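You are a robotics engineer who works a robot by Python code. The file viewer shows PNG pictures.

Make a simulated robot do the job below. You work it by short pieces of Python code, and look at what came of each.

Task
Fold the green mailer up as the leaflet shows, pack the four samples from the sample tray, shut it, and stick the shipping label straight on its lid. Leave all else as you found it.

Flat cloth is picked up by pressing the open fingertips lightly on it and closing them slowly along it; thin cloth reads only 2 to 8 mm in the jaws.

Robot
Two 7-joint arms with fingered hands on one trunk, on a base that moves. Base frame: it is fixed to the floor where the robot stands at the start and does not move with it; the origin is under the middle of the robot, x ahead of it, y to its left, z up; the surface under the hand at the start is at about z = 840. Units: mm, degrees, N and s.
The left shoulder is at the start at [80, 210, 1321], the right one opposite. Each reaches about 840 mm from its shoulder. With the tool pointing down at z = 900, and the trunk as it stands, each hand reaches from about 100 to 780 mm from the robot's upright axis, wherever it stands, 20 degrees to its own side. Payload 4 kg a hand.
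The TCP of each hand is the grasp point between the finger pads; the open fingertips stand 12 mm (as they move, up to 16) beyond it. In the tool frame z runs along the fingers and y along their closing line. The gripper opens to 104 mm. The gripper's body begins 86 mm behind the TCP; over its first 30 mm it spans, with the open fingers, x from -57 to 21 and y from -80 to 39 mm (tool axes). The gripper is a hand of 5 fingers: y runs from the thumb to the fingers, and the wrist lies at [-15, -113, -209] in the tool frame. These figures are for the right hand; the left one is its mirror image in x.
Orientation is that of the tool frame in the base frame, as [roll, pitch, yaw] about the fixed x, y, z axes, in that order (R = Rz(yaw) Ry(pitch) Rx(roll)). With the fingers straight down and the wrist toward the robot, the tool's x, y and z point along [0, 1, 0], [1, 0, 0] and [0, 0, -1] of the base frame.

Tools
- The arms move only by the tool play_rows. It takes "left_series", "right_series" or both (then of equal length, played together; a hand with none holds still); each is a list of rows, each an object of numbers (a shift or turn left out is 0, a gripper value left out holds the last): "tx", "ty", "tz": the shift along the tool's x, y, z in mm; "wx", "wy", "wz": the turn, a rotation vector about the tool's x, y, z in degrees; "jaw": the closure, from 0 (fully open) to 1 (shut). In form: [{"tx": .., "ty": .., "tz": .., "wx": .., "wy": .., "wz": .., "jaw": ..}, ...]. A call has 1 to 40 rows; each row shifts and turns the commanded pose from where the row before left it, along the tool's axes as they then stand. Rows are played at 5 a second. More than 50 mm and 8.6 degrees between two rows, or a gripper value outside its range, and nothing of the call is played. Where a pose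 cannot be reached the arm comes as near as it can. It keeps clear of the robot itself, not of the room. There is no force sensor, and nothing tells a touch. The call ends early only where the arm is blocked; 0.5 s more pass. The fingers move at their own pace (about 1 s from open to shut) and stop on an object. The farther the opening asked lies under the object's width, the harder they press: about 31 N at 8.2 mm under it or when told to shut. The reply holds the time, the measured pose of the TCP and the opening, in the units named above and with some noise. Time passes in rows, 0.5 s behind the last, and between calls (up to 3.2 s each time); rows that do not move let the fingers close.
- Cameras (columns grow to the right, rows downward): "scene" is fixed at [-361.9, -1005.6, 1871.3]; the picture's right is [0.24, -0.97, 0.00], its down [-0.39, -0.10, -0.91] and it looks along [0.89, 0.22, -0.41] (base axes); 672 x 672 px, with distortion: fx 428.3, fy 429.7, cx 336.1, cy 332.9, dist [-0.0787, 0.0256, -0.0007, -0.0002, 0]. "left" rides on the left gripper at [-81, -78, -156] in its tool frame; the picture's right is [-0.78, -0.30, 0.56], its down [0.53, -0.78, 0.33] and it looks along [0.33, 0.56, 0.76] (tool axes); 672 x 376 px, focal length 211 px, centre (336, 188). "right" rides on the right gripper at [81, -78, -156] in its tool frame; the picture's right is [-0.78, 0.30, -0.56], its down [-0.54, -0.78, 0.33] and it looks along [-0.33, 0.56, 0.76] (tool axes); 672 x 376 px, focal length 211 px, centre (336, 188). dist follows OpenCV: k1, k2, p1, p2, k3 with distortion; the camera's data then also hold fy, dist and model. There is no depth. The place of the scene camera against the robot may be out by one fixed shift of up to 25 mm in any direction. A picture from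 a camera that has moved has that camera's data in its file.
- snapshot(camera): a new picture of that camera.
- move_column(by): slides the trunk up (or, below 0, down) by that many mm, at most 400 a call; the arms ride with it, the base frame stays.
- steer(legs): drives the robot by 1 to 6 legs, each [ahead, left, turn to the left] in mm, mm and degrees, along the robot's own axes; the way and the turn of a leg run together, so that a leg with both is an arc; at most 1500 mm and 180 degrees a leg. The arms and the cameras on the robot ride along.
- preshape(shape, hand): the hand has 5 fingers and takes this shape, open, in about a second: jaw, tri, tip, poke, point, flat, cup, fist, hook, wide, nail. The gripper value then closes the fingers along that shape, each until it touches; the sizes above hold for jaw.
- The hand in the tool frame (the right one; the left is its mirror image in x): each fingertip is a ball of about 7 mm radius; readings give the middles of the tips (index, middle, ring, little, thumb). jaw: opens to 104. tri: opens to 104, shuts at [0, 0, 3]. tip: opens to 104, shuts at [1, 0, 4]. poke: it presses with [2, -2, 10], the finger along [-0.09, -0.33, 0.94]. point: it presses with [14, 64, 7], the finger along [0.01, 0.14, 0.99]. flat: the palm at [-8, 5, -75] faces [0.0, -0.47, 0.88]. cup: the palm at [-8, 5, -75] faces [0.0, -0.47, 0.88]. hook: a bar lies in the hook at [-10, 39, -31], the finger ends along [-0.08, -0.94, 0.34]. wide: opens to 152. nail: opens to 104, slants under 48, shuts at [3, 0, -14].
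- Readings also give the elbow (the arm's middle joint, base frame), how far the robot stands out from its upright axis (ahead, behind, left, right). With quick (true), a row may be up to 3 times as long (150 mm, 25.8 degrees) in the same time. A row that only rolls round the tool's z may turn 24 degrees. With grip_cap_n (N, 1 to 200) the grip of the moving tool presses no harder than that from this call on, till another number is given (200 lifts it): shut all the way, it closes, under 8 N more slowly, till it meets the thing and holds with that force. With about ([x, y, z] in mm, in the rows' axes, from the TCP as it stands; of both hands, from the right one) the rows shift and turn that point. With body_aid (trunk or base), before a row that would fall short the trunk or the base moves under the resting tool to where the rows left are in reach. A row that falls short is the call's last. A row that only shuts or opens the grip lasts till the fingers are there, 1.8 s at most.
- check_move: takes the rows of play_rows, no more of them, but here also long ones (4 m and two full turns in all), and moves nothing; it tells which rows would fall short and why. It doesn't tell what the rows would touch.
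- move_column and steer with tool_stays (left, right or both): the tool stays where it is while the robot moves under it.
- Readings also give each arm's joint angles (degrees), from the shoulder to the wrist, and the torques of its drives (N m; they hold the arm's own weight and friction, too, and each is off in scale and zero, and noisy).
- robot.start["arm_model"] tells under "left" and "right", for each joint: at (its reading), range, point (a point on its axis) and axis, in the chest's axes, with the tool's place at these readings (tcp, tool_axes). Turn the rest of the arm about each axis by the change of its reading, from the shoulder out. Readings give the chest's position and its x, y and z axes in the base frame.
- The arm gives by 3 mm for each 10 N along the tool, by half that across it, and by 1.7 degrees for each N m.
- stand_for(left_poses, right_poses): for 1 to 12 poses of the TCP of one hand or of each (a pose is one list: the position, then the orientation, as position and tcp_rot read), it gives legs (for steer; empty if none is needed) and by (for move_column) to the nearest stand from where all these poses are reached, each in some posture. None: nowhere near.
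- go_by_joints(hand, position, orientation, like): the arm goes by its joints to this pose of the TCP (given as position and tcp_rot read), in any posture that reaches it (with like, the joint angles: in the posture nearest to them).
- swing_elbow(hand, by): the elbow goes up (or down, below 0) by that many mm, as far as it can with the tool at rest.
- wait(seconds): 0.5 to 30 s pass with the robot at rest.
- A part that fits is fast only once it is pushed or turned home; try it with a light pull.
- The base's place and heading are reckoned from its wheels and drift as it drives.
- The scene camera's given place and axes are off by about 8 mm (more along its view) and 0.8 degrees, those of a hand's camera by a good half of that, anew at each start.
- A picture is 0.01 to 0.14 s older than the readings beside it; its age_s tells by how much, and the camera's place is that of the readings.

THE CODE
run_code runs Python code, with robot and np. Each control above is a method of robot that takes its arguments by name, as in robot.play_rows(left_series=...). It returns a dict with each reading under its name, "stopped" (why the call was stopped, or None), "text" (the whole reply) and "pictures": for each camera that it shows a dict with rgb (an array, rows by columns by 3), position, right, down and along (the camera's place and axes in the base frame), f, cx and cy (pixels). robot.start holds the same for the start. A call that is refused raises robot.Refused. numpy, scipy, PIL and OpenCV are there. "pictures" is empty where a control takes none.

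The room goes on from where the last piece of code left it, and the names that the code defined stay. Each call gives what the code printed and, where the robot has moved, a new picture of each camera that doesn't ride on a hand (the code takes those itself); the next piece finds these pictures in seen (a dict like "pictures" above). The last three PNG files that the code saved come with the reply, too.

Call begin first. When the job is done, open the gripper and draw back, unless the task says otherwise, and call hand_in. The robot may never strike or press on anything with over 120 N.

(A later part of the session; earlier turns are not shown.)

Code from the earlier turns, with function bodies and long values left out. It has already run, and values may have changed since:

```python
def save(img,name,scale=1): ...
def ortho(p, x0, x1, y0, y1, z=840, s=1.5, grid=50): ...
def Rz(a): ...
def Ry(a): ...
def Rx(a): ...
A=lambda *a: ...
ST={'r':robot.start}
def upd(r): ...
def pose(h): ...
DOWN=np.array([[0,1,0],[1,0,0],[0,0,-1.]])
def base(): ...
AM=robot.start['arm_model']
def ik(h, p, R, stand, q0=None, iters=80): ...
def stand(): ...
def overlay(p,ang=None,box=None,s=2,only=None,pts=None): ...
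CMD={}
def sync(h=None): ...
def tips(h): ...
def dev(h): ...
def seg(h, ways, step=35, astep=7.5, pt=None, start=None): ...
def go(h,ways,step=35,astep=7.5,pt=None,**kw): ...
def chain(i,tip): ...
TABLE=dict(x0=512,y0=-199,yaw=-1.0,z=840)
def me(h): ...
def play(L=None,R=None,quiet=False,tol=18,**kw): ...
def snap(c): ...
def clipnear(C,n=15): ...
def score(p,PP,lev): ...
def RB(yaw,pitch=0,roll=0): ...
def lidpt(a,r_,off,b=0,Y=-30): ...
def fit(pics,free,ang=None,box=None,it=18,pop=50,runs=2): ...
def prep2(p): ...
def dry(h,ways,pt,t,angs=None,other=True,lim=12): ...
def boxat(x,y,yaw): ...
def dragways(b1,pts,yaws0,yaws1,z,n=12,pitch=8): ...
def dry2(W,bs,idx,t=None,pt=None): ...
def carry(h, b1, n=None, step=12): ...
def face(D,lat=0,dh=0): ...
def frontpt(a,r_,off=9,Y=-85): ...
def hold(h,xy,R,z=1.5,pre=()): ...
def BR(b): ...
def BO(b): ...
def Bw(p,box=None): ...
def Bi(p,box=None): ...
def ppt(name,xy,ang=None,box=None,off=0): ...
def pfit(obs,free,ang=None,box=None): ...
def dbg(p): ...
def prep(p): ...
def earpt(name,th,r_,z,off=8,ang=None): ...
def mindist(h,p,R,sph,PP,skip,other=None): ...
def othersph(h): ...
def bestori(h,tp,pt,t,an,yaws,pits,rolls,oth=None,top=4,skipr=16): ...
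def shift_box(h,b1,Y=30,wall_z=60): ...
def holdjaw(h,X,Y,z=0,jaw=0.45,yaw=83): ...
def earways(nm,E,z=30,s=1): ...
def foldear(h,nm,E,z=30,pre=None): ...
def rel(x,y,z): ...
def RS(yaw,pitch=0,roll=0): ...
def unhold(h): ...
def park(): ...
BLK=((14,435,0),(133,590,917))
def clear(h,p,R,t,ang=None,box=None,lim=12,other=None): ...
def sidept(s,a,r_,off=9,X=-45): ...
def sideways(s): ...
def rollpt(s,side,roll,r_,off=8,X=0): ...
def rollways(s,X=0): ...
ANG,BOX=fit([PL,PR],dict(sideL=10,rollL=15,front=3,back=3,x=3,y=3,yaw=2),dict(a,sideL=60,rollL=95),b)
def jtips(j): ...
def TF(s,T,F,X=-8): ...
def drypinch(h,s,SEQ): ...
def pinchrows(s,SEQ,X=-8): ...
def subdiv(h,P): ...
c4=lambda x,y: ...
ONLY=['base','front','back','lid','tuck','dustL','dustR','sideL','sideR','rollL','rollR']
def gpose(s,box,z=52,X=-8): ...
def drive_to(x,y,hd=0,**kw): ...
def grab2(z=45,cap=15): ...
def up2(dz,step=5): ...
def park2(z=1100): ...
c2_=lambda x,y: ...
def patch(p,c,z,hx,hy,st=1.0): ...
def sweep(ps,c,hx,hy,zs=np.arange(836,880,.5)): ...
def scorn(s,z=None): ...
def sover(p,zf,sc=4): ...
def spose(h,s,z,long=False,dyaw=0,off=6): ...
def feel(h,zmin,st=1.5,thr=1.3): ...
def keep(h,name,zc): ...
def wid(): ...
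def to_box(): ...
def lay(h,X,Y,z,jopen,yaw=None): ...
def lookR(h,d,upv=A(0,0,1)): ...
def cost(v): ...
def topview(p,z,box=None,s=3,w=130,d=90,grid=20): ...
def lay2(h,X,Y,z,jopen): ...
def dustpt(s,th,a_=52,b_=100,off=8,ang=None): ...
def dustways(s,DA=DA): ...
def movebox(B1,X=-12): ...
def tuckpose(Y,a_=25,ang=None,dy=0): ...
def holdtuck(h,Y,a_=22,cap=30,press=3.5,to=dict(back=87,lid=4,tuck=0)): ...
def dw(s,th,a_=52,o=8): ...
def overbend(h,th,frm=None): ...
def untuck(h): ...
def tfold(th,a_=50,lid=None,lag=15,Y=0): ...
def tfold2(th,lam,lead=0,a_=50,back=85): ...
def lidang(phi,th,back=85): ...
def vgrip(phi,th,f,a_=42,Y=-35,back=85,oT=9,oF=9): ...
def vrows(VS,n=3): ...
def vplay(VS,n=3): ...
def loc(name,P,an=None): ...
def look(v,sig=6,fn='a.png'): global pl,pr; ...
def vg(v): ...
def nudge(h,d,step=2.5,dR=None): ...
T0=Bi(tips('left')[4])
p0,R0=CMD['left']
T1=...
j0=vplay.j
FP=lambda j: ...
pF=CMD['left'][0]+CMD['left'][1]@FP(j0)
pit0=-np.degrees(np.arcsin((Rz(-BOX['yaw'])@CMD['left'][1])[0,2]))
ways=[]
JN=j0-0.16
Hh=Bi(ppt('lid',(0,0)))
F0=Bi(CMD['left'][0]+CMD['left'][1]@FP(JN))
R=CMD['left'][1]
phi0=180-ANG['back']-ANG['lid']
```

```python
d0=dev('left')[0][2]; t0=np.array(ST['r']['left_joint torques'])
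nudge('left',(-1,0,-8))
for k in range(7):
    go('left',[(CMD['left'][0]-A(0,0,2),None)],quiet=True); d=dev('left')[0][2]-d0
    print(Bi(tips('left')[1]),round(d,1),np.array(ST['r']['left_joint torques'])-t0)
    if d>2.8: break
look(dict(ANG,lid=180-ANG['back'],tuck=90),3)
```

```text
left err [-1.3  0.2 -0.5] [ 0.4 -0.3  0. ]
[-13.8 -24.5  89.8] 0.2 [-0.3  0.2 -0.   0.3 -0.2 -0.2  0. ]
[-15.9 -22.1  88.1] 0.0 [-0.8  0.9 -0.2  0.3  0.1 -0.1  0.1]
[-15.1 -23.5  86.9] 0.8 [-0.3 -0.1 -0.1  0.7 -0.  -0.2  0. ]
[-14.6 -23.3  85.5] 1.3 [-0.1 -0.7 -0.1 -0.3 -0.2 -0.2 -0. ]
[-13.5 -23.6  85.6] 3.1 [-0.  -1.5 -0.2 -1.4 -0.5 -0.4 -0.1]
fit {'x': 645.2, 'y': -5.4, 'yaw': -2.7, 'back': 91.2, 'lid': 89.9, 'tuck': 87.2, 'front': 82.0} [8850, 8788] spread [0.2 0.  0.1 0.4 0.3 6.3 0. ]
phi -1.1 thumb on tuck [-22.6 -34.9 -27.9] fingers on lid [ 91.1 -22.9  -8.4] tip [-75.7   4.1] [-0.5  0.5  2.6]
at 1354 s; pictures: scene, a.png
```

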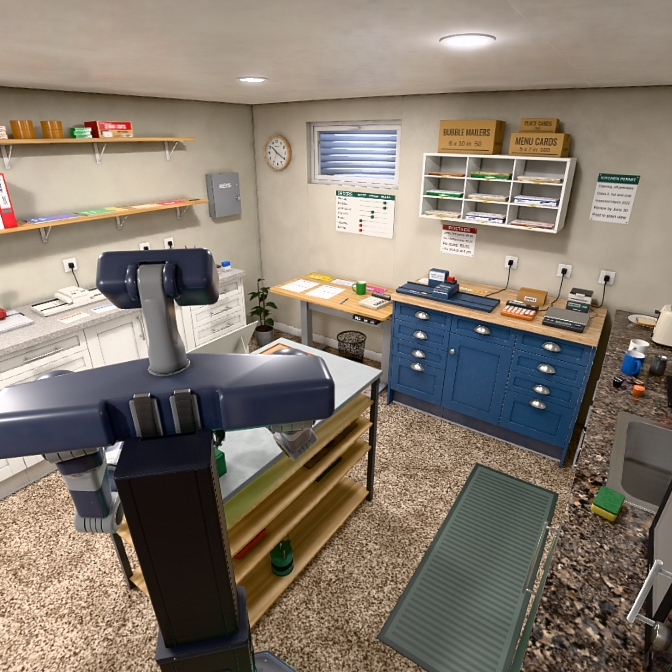

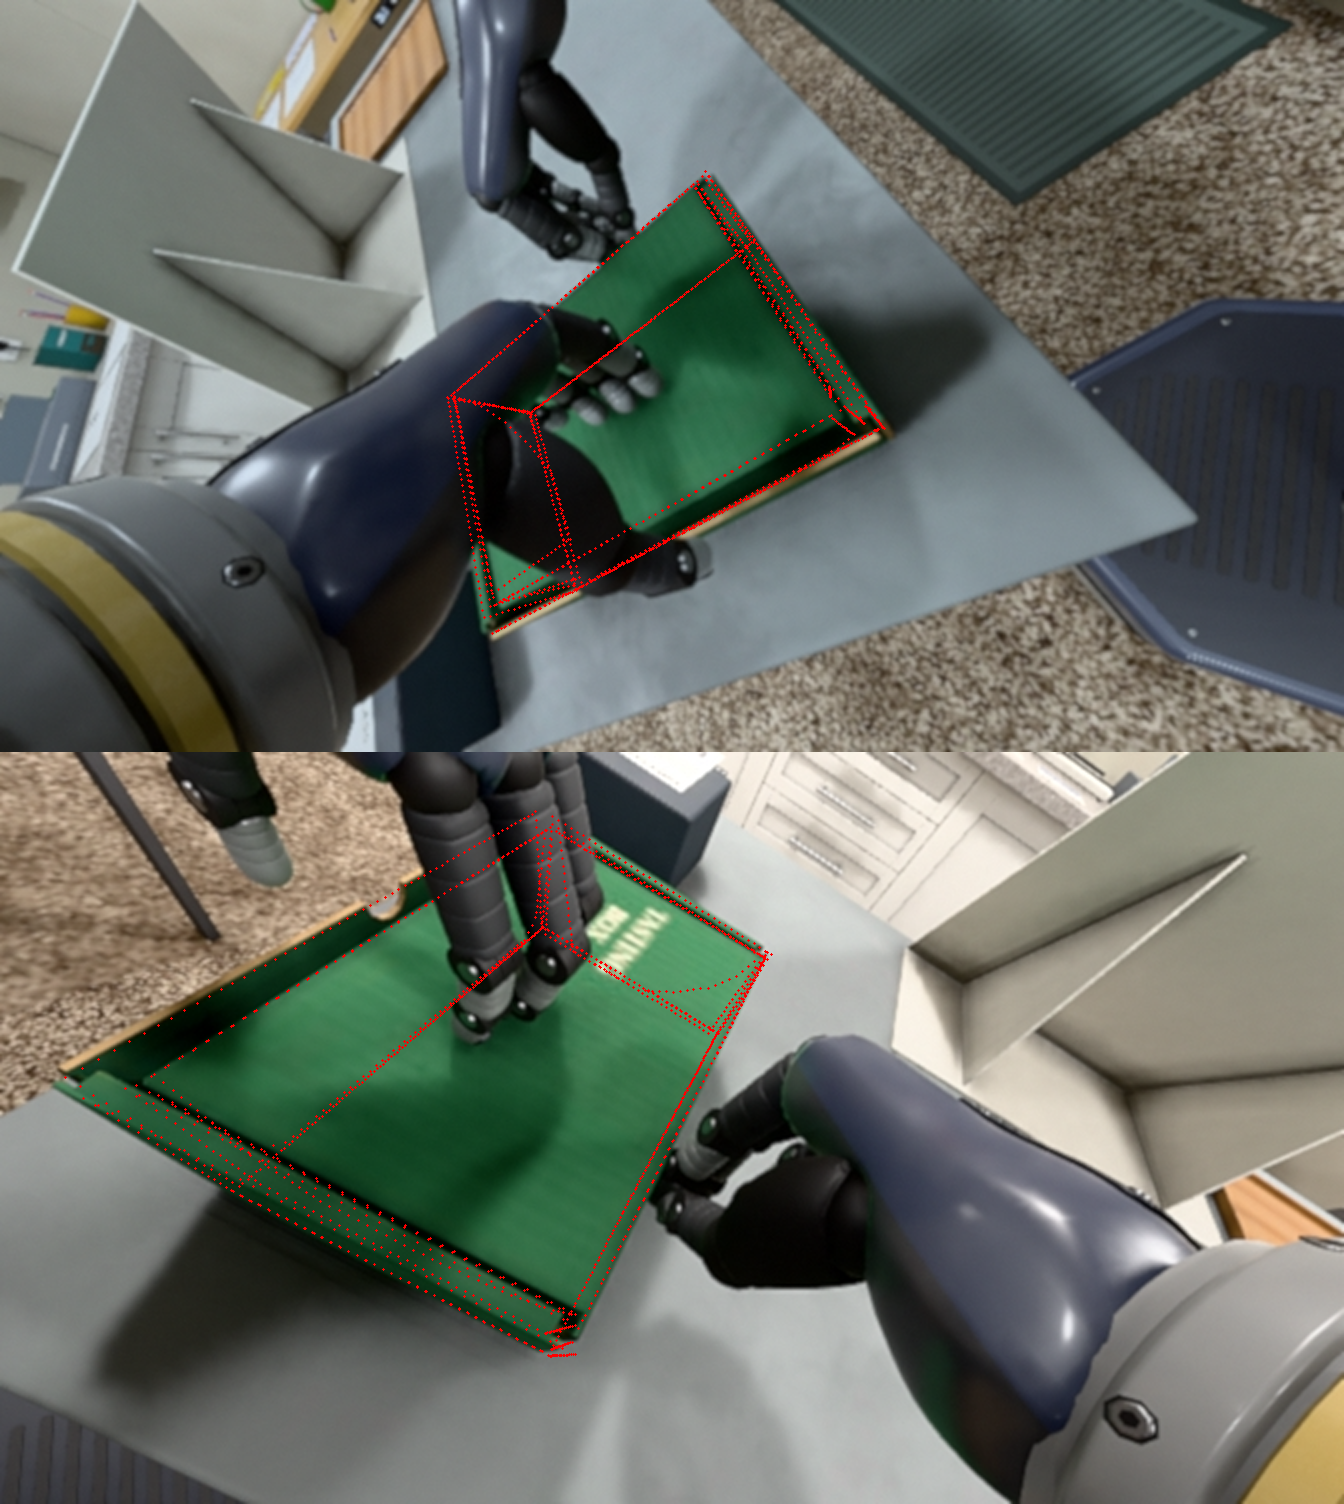

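```python
nudge('left',(0,0,25),step=3); upd(robot.wait(seconds=2))
p1=snap('right')
go('right',[(Bw([115,-60,66]),None),(Bw([120,-150,110]),None),(Bw([20,-250,170]),RB(80,-20))],step=18)
go('left',[(Bw([-70,110,200]),RB(-15,-5),0.6)],step=22)
upd(robot.wait(seconds=3))
pl=snap('left');pr=snap('right')
a,b=fit([pl,pr],dict(x=3,y=2,yaw=2,back=2,lid=4,front=2),dict(ANG,back=88,lid=90,front=86,tuck=88),dict(BOX,x=640),runs=3); ANG.update(a);BOX.update(b)
save(np.vstack([p1['rgb'],pl['rgb'],pr['rgb']]),'a.png',1.6)
```

```text
left err [-1.2  0.7 -1.5] [ 0.4 -0.2  0. ]
  right err [-0.1  0.8 -0.3] [-0.  -0.1  0.1]
  left err [-3.4  1.  -1.6] [ 0.2 -0.1 -0.2]
fit {'x': 637.2, 'y': -6.9, 'yaw': -2.5, 'back': 88.0, 'lid': 93.8, 'front': 87.4} [5672, 5666, 5663] spread [0.3 0.3 0.1 0.1 0.  0.4]
at 1367 s; pictures: scene, a.png
```

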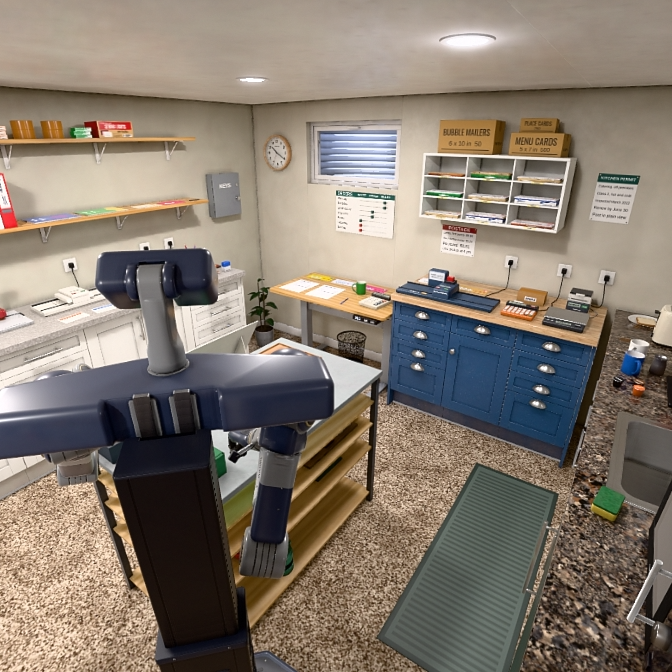

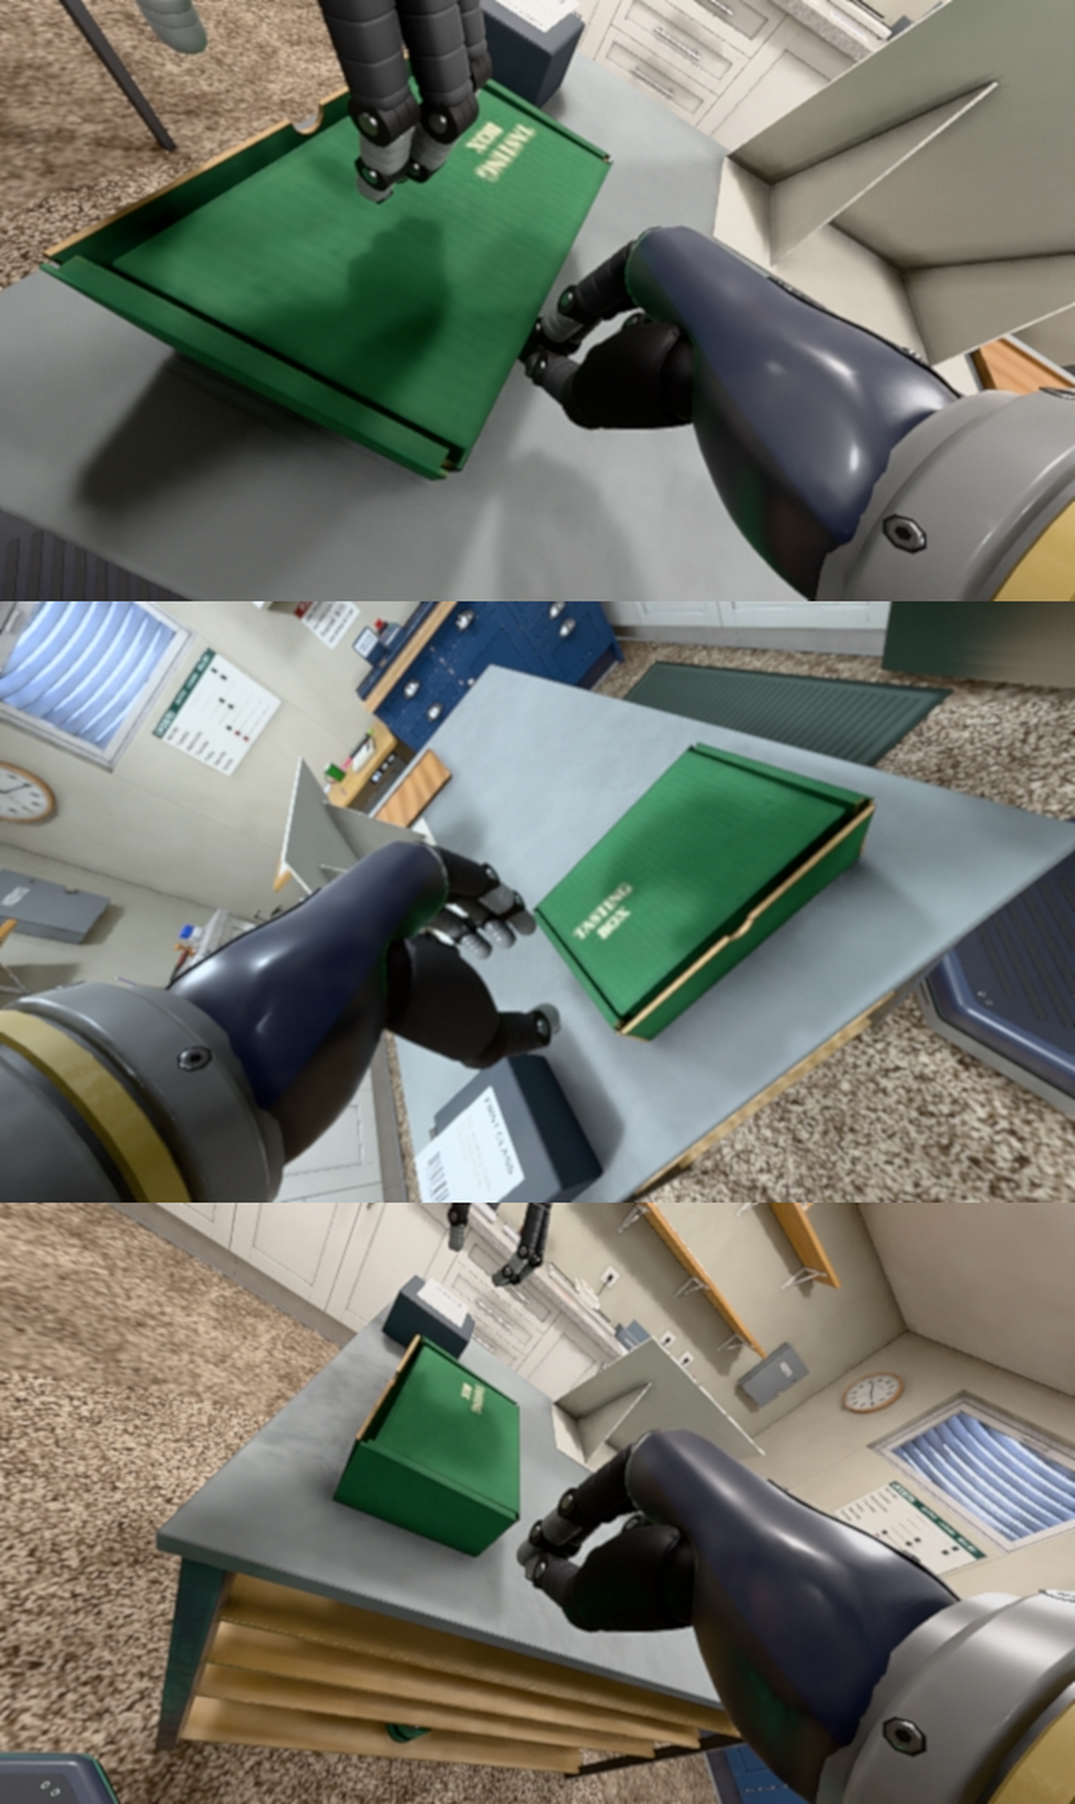

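```python
import inspect
print(BOX, ANG)
print(base())
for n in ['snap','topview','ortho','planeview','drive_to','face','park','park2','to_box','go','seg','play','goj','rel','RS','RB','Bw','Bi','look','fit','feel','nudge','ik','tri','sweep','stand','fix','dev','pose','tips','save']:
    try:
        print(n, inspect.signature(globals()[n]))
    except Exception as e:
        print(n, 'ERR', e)
p=snap('scene'); save(p['rgb'],'sc.png',1.5)
pl=snap('left'); save(pl['rgb'],'l.png',1.5)
pr=snap('right'); save(pr['rgb'],'r.png',1.5)
```

```text
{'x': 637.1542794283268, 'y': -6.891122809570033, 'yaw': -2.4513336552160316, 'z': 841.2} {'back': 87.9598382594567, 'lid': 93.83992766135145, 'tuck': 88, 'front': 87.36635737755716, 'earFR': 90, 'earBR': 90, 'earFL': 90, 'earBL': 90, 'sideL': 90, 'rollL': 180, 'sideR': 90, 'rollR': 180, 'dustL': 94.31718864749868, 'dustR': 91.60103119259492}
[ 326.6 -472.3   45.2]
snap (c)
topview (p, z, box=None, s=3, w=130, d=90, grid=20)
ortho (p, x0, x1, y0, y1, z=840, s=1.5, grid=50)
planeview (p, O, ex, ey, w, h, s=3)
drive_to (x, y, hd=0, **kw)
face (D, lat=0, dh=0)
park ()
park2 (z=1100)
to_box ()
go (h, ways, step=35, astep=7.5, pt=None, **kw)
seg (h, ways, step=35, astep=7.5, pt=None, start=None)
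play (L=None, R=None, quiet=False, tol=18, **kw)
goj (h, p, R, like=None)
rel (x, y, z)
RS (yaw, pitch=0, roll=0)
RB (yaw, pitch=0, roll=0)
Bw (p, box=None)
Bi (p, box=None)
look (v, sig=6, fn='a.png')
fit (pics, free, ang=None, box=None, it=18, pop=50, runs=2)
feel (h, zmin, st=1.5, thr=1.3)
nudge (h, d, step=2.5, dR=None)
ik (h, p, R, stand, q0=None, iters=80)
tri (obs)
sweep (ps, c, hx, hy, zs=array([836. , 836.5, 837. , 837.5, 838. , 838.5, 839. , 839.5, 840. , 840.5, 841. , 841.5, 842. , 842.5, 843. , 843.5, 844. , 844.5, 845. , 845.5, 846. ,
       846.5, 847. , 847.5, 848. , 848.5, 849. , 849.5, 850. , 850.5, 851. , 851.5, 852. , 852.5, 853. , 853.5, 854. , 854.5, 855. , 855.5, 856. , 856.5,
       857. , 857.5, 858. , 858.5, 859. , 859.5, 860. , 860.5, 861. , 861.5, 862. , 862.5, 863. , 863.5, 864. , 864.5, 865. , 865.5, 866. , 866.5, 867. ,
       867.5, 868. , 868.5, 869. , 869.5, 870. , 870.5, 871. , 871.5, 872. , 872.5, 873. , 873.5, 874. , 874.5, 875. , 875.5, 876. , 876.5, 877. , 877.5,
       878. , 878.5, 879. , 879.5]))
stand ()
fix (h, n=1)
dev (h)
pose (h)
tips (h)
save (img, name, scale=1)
at 1367 s; pictures: sc.png, l.png, r.png
```

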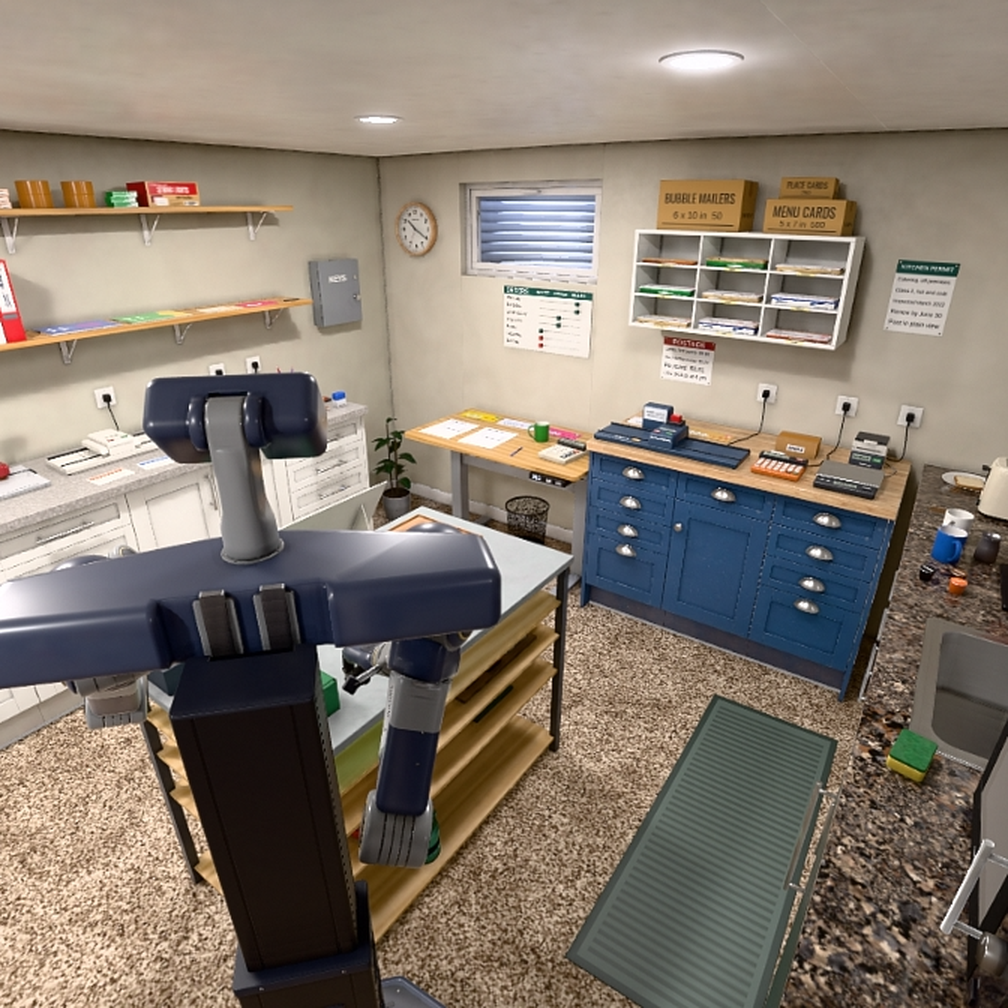

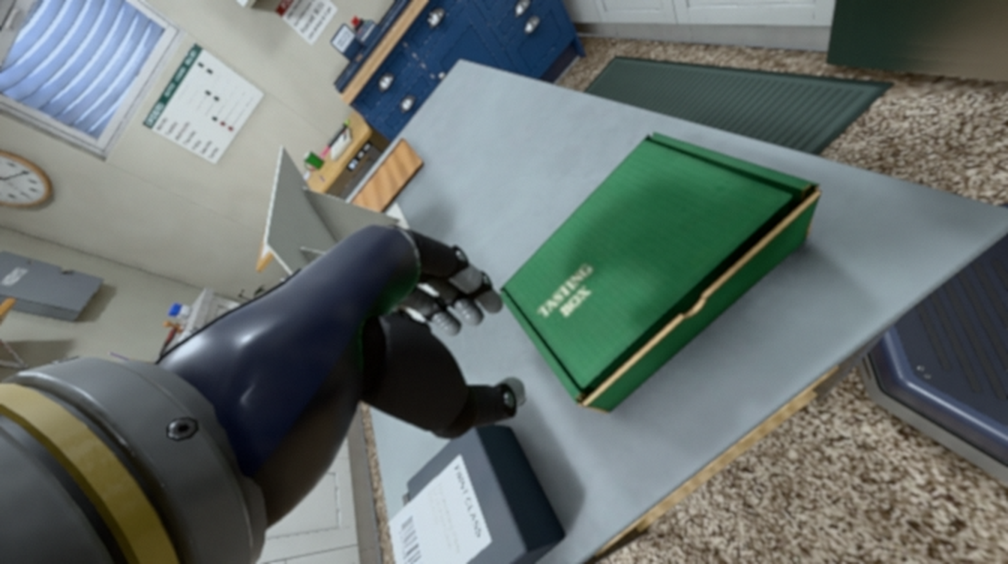

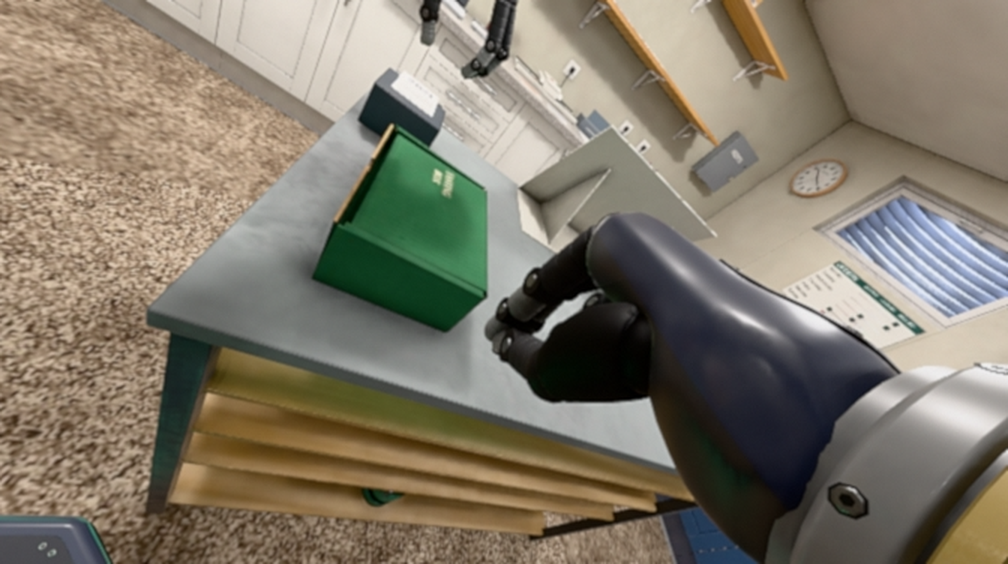

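```python
import dis
print(ST['r']['text'])
print(pose('left'),pose('right'))
print(TABLE, BLK)
```

```text
time_s: 1367.3
left_position: [577.6, -105.6, 1039.6]
left_tcp_rot: [175.0, -0.2, 51.1]
left_grip_width: 42.2
left_shape: jaw
left_fingertips: [[-5.4, 27.8, 3.7], [11.7, 28.2, 3.8], [27.1, 29.4, 1.0], [42.0, 30.3, -12.3], [0.5, -28.9, 3.4]]
left_joint angles: [24.9, 45.8, -14.8, 59.5, 51.1, -90.5, -69.7]
left_joint torques: [-0.16, 14.22, 1.38, 4.92, 0.79, 0.36, 0.14]
left_elbow: [246.1, -180.6, 1145.7]
right_position: [515.7, -472.4, 1011.9]
right_tcp_rot: [160.1, 0.2, 146.2]
right_grip_width: 0.0
right_shape: jaw
right_fingertips: [[7.0, 4.1, 3.2], [-7.5, 2.8, 2.4], [-27.4, 3.9, 0.2], [-43.0, 5.2, -12.9], [0.6, 0.3, 1.3]]
right_joint angles: [36.2, -27.6, -30.8, 121.8, 28.4, -56.8, -52.7]
right_joint torques: [0.26, -1.38, -0.13, 2.63, 0.86, 1.13, 0.0]
right_elbow: [146.6, -696.9, 1113.3]
trunk travel left (down, up): [-745.0, 95.0]
robot x, y, heading: [135.6, -558.0, 24.2]
stands out: [658.0, 270.0, 410.0, 299.0]
chest position: [137.3, -558.5, 1371.0]
chest axes: [[0.9109, 0.4126, -0.002], [-0.4126, 0.9109, -0.0007], [0.0015, 0.0014, 1.0]]
(array([ 577.1,  108.4, 1039.6]), array([[ 0.3,  0.9,  0.1],
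       [ 1. , -0.3, -0. ],
       [ 0. ,  0.1, -1. ]])) (array([ 650.7, -256.2, 1011.9]), array([[-1. ,  0.2,  0.1],
       [ 0.2,  0.9,  0.3],
       [-0. ,  0.3, -0.9]]))
{'x0': 466.5, 'y0': -183, 'yaw': -3.7, 'z': 840} ((14, 435, 0), (133, 590, 917))
at 1367 s; pictures: none, as the robot has not moved
```

```python
park2(1120)
print(ST['r']['left_joint angles'],ST['r']['right_joint angles'])
drive_to(110,-480,30)
drive_to(110,0,0)
drive_to(110,230,0)
print(ST['r']['left_joint angles'],ST['r']['right_joint angles'], ST['r']['chest position'])
pl=snap('left'); save(pl['rgb'],'l.png',1.5)
pr=snap('right'); save(pr['rgb'],'r.png',1.5)
```

```text
[41.4, 5.9, -4.0, 135.7, 34.6, -108.6, -31.5] [49.0, 6.1, -13.3, 136.4, 34.3, -108.6, -29.1]
base [ 103.9 -486.3   30.2] None
base [113.7  -1.    0.6] None
base [111.8 233.4  -0.5] None
[41.3, 6.4, -4.1, 135.4, 34.7, -109.0, -31.1] [49.0, 6.0, -13.3, 136.4, 34.3, -108.5, -29.2] [191.0, 177.1, 1369.8]
at 1377 s; pictures: scene, l.png, r.png
```

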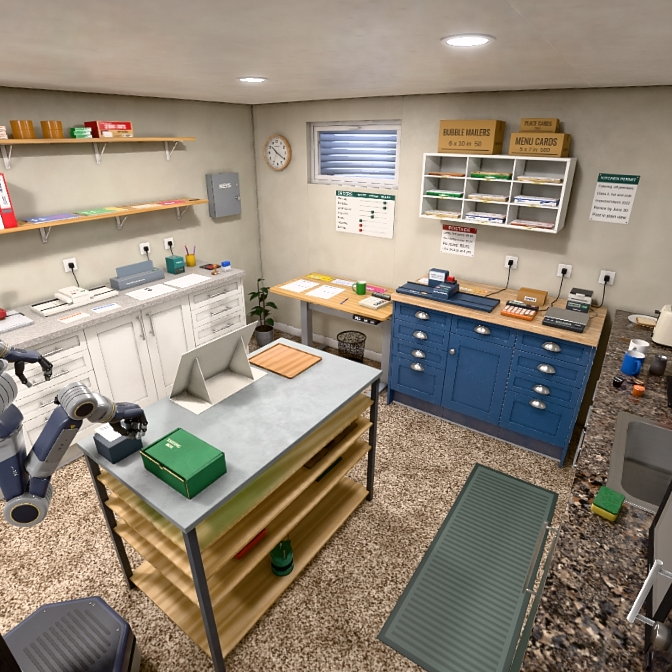

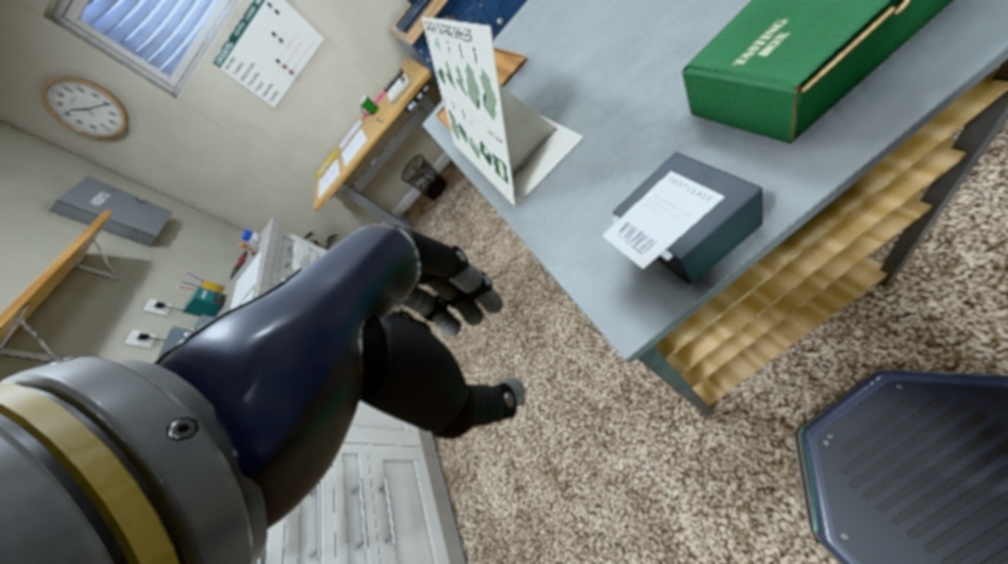

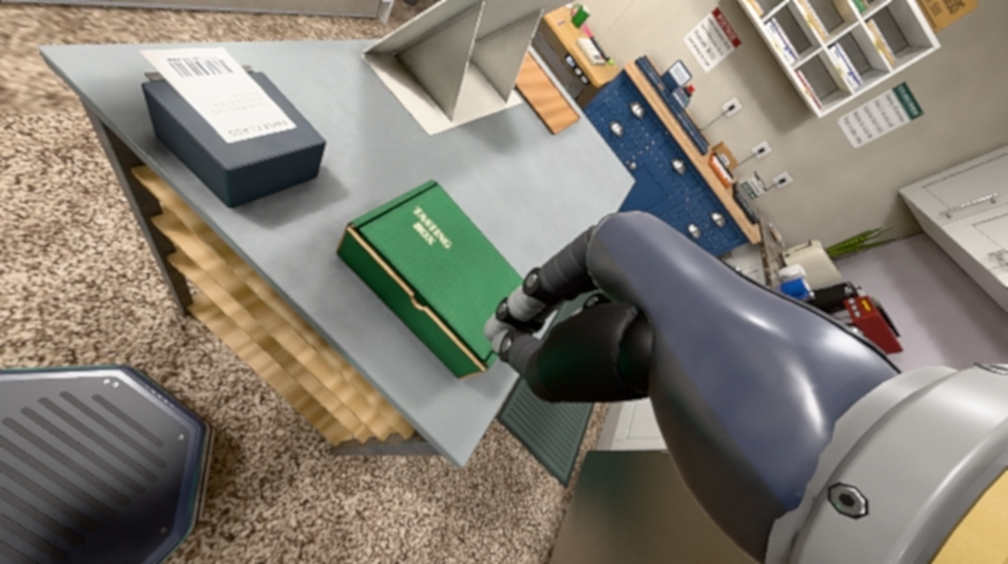

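```python
a=ortho(pl,440,700,180,460,z=916,s=3,grid=20); b=ortho(pr,440,700,180,460,z=916,s=3,grid=20)
print(type(a))
save(np.hstack([np.array(a),np.array(b)]),'o.png',1)
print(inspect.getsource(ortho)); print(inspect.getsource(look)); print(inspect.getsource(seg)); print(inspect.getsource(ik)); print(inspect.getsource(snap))
```

```text
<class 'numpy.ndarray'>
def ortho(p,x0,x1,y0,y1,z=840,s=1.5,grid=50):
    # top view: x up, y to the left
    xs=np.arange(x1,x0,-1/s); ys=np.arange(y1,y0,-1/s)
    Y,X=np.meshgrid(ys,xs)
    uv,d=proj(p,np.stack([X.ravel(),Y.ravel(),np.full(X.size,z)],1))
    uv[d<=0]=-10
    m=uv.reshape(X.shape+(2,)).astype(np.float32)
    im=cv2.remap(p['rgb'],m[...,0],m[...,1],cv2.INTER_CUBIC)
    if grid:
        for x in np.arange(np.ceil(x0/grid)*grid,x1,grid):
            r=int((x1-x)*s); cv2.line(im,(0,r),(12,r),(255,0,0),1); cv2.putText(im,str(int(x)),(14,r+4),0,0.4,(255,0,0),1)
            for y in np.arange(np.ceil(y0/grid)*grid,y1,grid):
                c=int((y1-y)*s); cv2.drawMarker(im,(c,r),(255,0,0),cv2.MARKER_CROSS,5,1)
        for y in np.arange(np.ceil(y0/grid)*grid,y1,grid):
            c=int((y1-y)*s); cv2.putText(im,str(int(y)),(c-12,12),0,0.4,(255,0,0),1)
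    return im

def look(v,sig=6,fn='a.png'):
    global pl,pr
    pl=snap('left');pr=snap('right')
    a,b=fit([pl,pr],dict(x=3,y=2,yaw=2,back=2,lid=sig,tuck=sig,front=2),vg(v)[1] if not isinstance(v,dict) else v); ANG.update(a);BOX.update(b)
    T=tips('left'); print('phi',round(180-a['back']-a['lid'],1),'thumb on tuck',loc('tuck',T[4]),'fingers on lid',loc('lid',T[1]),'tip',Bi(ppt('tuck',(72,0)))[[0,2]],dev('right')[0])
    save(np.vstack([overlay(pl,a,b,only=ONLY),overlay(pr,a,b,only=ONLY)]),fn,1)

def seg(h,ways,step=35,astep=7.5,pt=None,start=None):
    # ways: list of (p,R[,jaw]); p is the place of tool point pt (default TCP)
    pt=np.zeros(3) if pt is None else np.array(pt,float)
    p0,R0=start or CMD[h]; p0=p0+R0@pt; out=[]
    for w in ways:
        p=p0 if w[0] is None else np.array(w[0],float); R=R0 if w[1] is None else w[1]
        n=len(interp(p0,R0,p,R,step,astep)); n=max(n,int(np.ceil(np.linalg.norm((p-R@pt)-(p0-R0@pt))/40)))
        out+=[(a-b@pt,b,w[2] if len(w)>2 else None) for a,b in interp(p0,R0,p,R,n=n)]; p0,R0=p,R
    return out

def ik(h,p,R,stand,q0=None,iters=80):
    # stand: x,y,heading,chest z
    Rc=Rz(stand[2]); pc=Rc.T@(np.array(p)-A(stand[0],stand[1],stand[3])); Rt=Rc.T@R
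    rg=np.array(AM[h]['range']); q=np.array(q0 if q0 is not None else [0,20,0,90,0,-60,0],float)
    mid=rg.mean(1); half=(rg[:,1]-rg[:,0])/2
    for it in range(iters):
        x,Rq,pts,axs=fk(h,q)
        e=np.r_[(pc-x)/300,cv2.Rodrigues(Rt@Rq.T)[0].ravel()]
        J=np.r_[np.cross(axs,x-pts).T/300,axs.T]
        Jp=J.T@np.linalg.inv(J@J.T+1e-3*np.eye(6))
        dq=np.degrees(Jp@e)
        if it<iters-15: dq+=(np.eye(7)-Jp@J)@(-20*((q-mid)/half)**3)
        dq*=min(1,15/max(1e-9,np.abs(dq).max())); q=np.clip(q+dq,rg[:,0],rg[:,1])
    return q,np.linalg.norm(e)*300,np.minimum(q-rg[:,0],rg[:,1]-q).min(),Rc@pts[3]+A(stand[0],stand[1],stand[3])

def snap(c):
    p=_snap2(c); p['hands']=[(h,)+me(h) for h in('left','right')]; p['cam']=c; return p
at 1377 s; pictures: o.png
```

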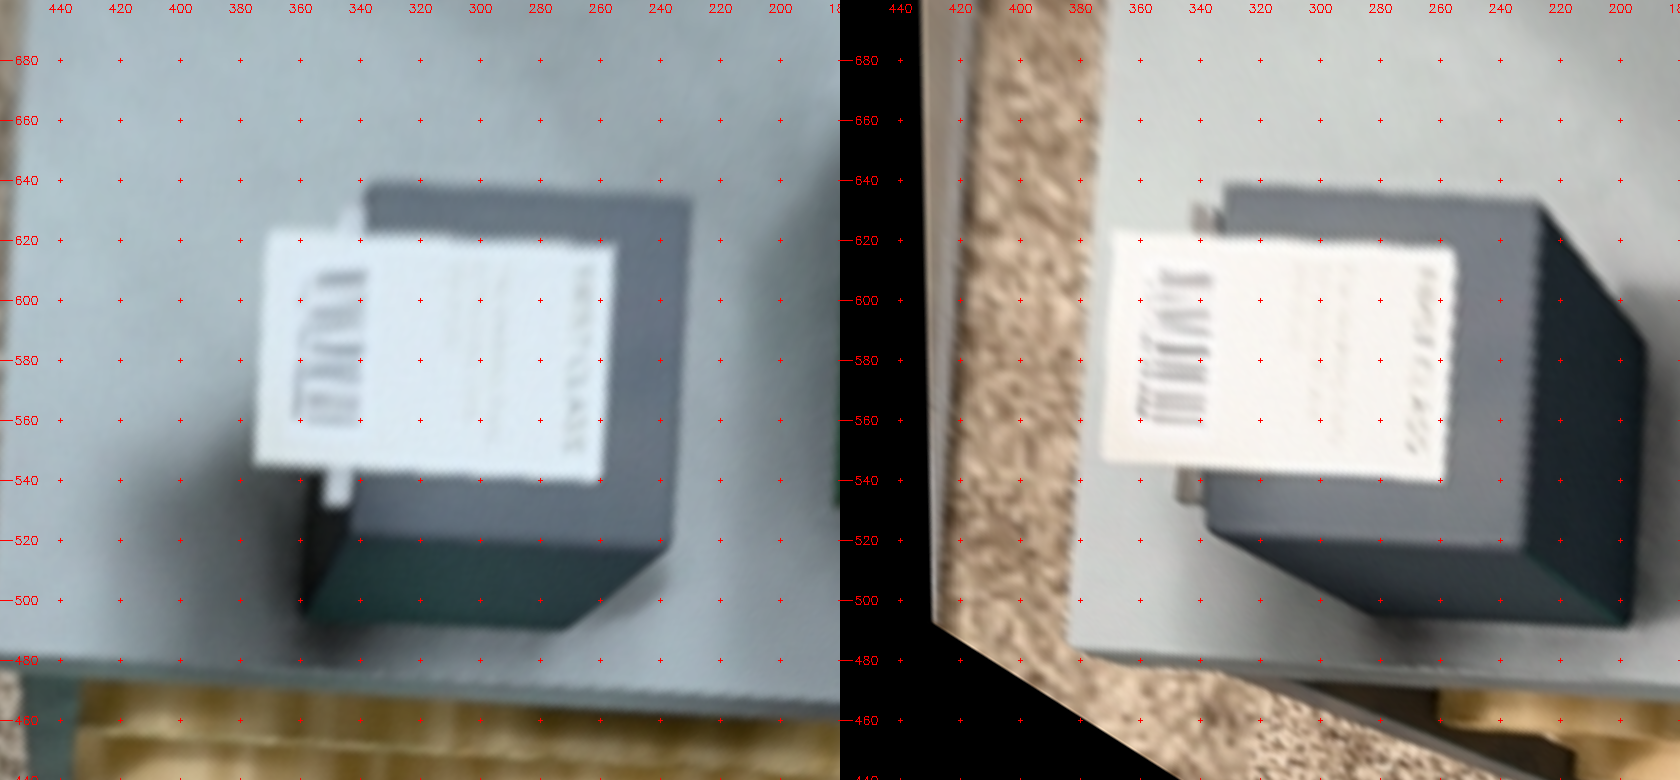

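```python
print(AM['left']['range']); print(stand())
def RV(yaw,pitch=0,roll=0): return Rz(yaw)@Ry(pitch)@Rx(roll)@DOWN
print(RV(-92.5,-75,0))
G=A(583,364,916)
for st in [(150,300,0,1150),(150,400,0,1150),(170,450,-20,1150),(200,560,-35,1150),(200,560,-35,1250),(580,900,-90,1150),(580,900,-90,1300),(400,900,-90,1150)]:
    for back in (0,70):
        R=RV(-92.5,-75,0)
        q,e,m,el=ik('left',G-R[:,2]*back,R,st,q0=[10,22,0,90,7,-60,0])
        print(st,back,q.round(0),round(e,1),round(m),el.round(0))
```

```text
[[-107.0, 107.0], [-66.0, 124.0], [-147.0, 147.0], [2.0, 147.0], [-164.0, 164.0], [-115.0, 115.0], [-172.0, 172.0]]
[ 111.8  233.4   -0.5 1369.8]
[[ 1.  -0.  -0. ]
 [-0.  -0.3 -1. ]
 [ 0.   1.  -0.3]]
(150, 300, 0, 1150) 0 [  22.   21.  -14.   65.  116. -103.  -90.] 0.0 12 [311. 548. 864.]
(150, 300, 0, 1150) 70 [  33.   26.  -18.   62.  120. -109.  -85.] 0.0 6 [322. 578. 873.]
(150, 400, 0, 1150) 0 [ -5.  19.   4.  67. 111. -92. -93.] 0.0 23 [307. 602. 861.]
(150, 400, 0, 1150) 70 [ 14.  21.  -9.  69. 115. -98. -88.] 0.0 17 [312. 634. 863.]
(170, 450, -20, 1150) 0 [ 14.   3.   1.  85. 112. -88. -93.] 0.0 27 [309. 621. 850.]
(170, 450, -20, 1150) 70 [ 25.   4.   3.  88. 112. -99. -84.] 0.0 16 [315. 620. 850.]
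(200, 560, -35, 1150) 0 [  24.   -7.  -10.   94.  112.  -74. -100.] 0.0 41 [327. 702. 855.]
(200, 560, -35, 1150) 70 [ 17. -10.  10. 100. 114. -84. -92.] 0.0 31 [314. 707. 858.]
(200, 560, -35, 1250) 0 [  26.   -5.  -12.   73.  116.  -82. -117.] 0.0 33 [341. 698. 953.]
(200, 560, -35, 1250) 70 [  19.   -8.    8.   79.  114.  -92. -109.] 0.0 23 [323. 702. 956.]
(580, 900, -90, 1150) 0 [   4.    3.  -45.   86. -123.  -44.  118.] 0.0 41 [804. 822. 850.]
(580, 900, -90, 1150) 70 [ -45.   -8.   -3.   98. -120.  -49.  110.] 0.0 44 [833. 864. 855.]
(580, 900, -90, 1300) 0 [  10.   20.  -82.   50. -105.  -77.  137.] 0.0 35 [ 827.  729. 1017.]
(580, 900, -90, 1300) 70 [ 36. -11. -67.  65.  25.  60. -34.] 0.0 55 [ 768.  885. 1007.]
(400, 900, -90, 1150) 0 [-19. -11.  15.  97.   6.  26.  -3.] 0.0 50 [629. 895. 859.]
(400, 900, -90, 1150) 70 [-15. -25.  10. 109.  11.  27.  -8.] 0.0 38 [644. 961. 885.]
at 1377 s; pictures: none, as the robot has not moved
```

```python
a=ortho(pl,420,1000,-250,520,z=840,s=1.1,grid=50); b=ortho(pr,420,1000,-250,520,z=840,s=1.1,grid=50)
save(np.hstack([a,b]),'o.png',1)
an,bx=fit([pl,pr],dict(x=20,y=20,yaw=3),ANG,BOX,runs=3); print(bx)
save(np.vstack([overlay(pl,an,bx,only=ONLY),overlay(pr,an,bx,only=ONLY)]),'a.png',1)
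t=jtips(0.95)
for i in (0,1,4): print(np.array(chain(i,np.array(t[i],float))).round(0))
t=jtips(0.7)
for i in (0,1,4): print(np.array(chain(i,np.array(t[i],float))).round(0))
```

```text
fit {'x': 640.4, 'y': 3.7, 'yaw': -2.9} [3159, 3159, 3158] spread [0.  0.  0.1]
{'x': 640.3927484914407, 'y': 3.693227596064803, 'yaw': -2.894958588188414, 'z': 841.2}
[[  7.  36. -77.]
 [  6.  21. -31.]
 [  6.  13.  -7.]
 [  6.  10.   4.]]
[[-11.  37. -76.]
 [-11.  35. -26.]
 [-11.  20.  -3.]
 [-11.  10.   4.]]
[[  2. -24. -95.]
 [  1. -32. -47.]
 [  0. -23. -12.]
 [  0. -11.   3.]]
[[  7.  36. -77.]
 [  6.  37. -29.]
 [  6.  29.  -5.]
 [  6.  23.   4.]]
[[-11.  37. -76.]
 [-11.  46. -27.]
 [-11.  34.  -3.]
 [-11.  23.   4.]]
[[  2. -24. -95.]
 [  1. -39. -48.]
 [  0. -35. -13.]
 [ -0. -24.   3.]]
at 1377 s; pictures: o.png, a.png
```

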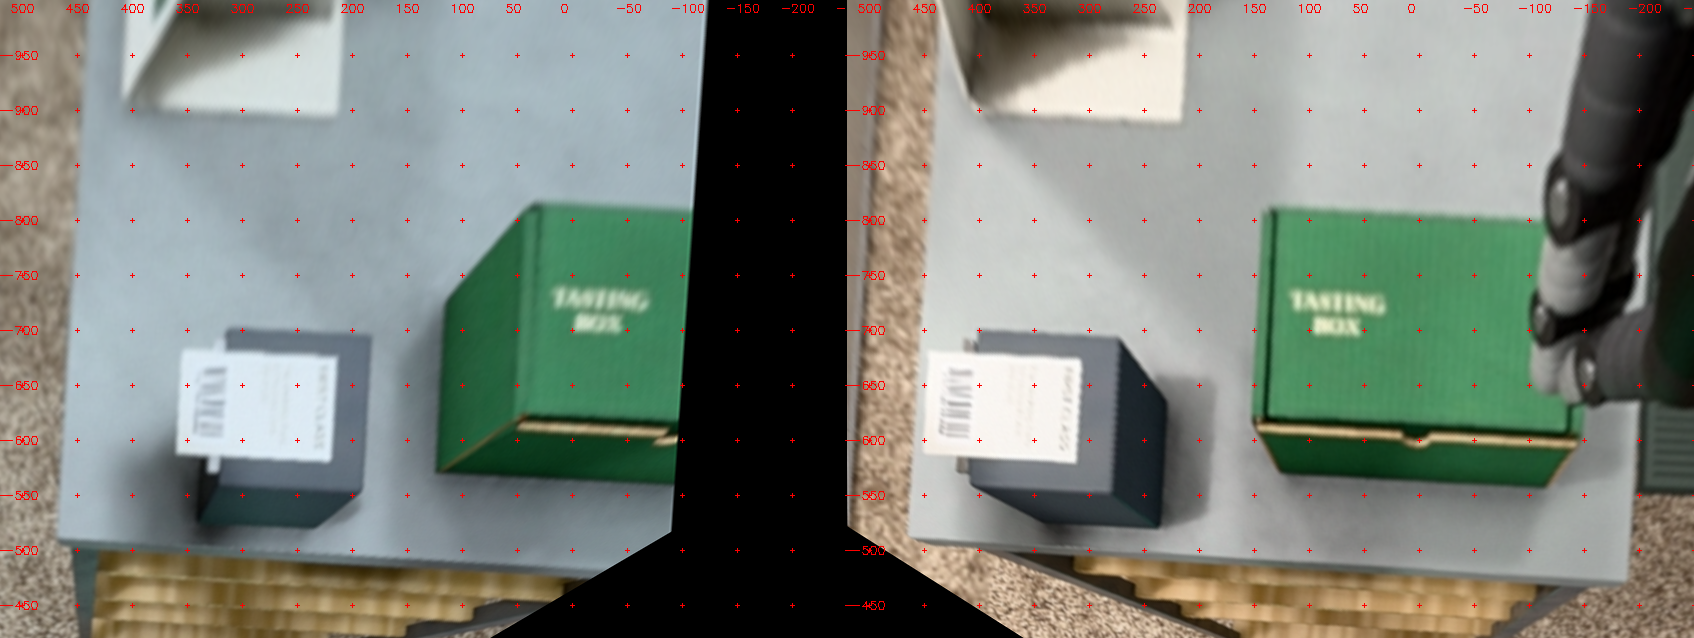

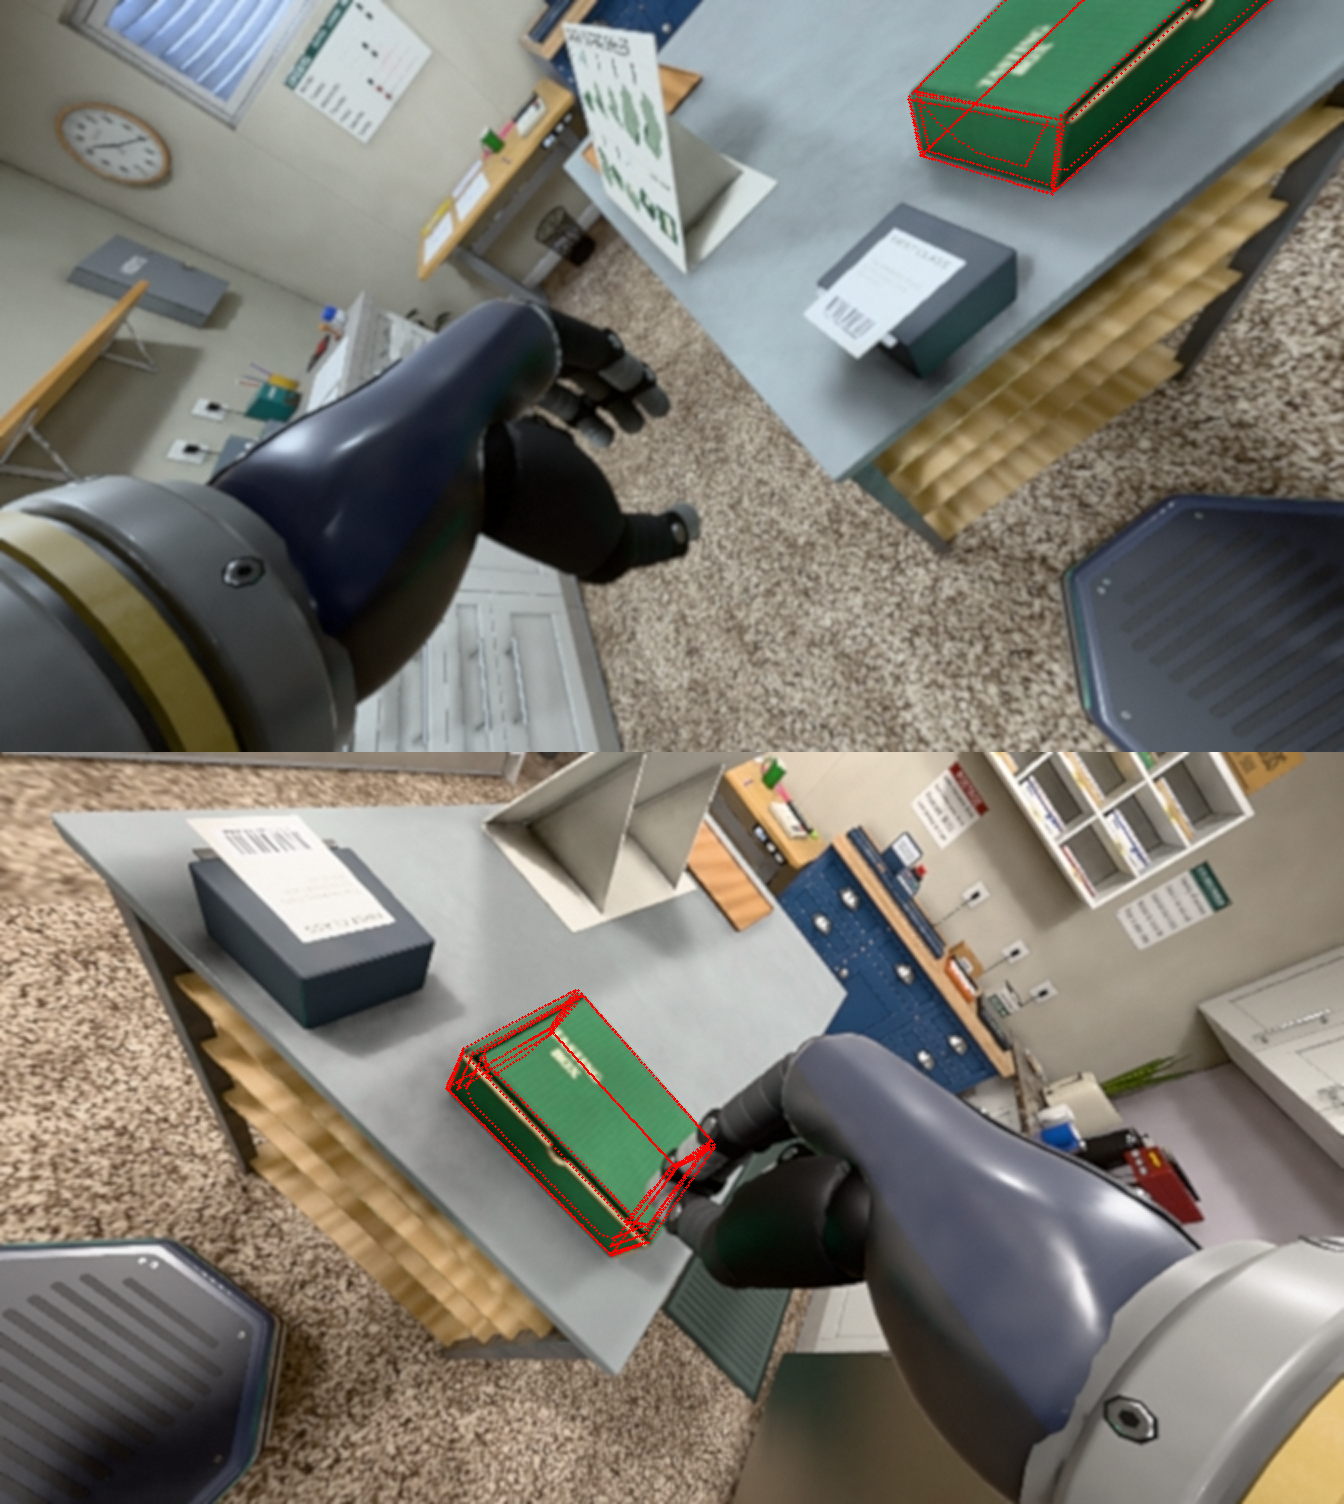

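```python
ANG.update(an);BOX.update(bx); TABLE.update(x0=471,y0=-189,yaw=-3.4)
drive_to(110,500,-10)
drive_to(185,580,-35)
play(L=seg('left',[(rel(430,230,1180),RS(-15,-5))]),R=seg('right',[(rel(430,-230,1200),RS(15,-5))]))
upd(robot.move_column(by=-150)); sync(); print(stand(), pose('left')[0], pose('right')[0])
print(ST['r']['left_joint angles'],ST['r']['right_joint angles'])
pl=snap('left'); save(pl['rgb'],'l.png',1.5)
pr=snap('right'); save(pr['rgb'],'r.png',1.5)
```

```text
base [110.3 499.6 -10.7] None
base [188.5 582.  -34.8] None
  left err [ 1.  -0.4  3.6] [0.2 0.1 0.1]
  right err [-1.4 -2.  -1.3] [-0.1  0.1 -0.1]
[ 188.5  582.   -34.8 1222.6] [ 673.2  526.4 1032.6] [ 410.3  146.6 1050.2]
[27.8, 30.1, -12.7, 125.9, 27.9, -113.6, -8.5] [34.0, 35.1, -18.6, 125.6, 33.5, -115.0, -3.4]
at 1385 s; pictures: scene, l.png, r.png
```

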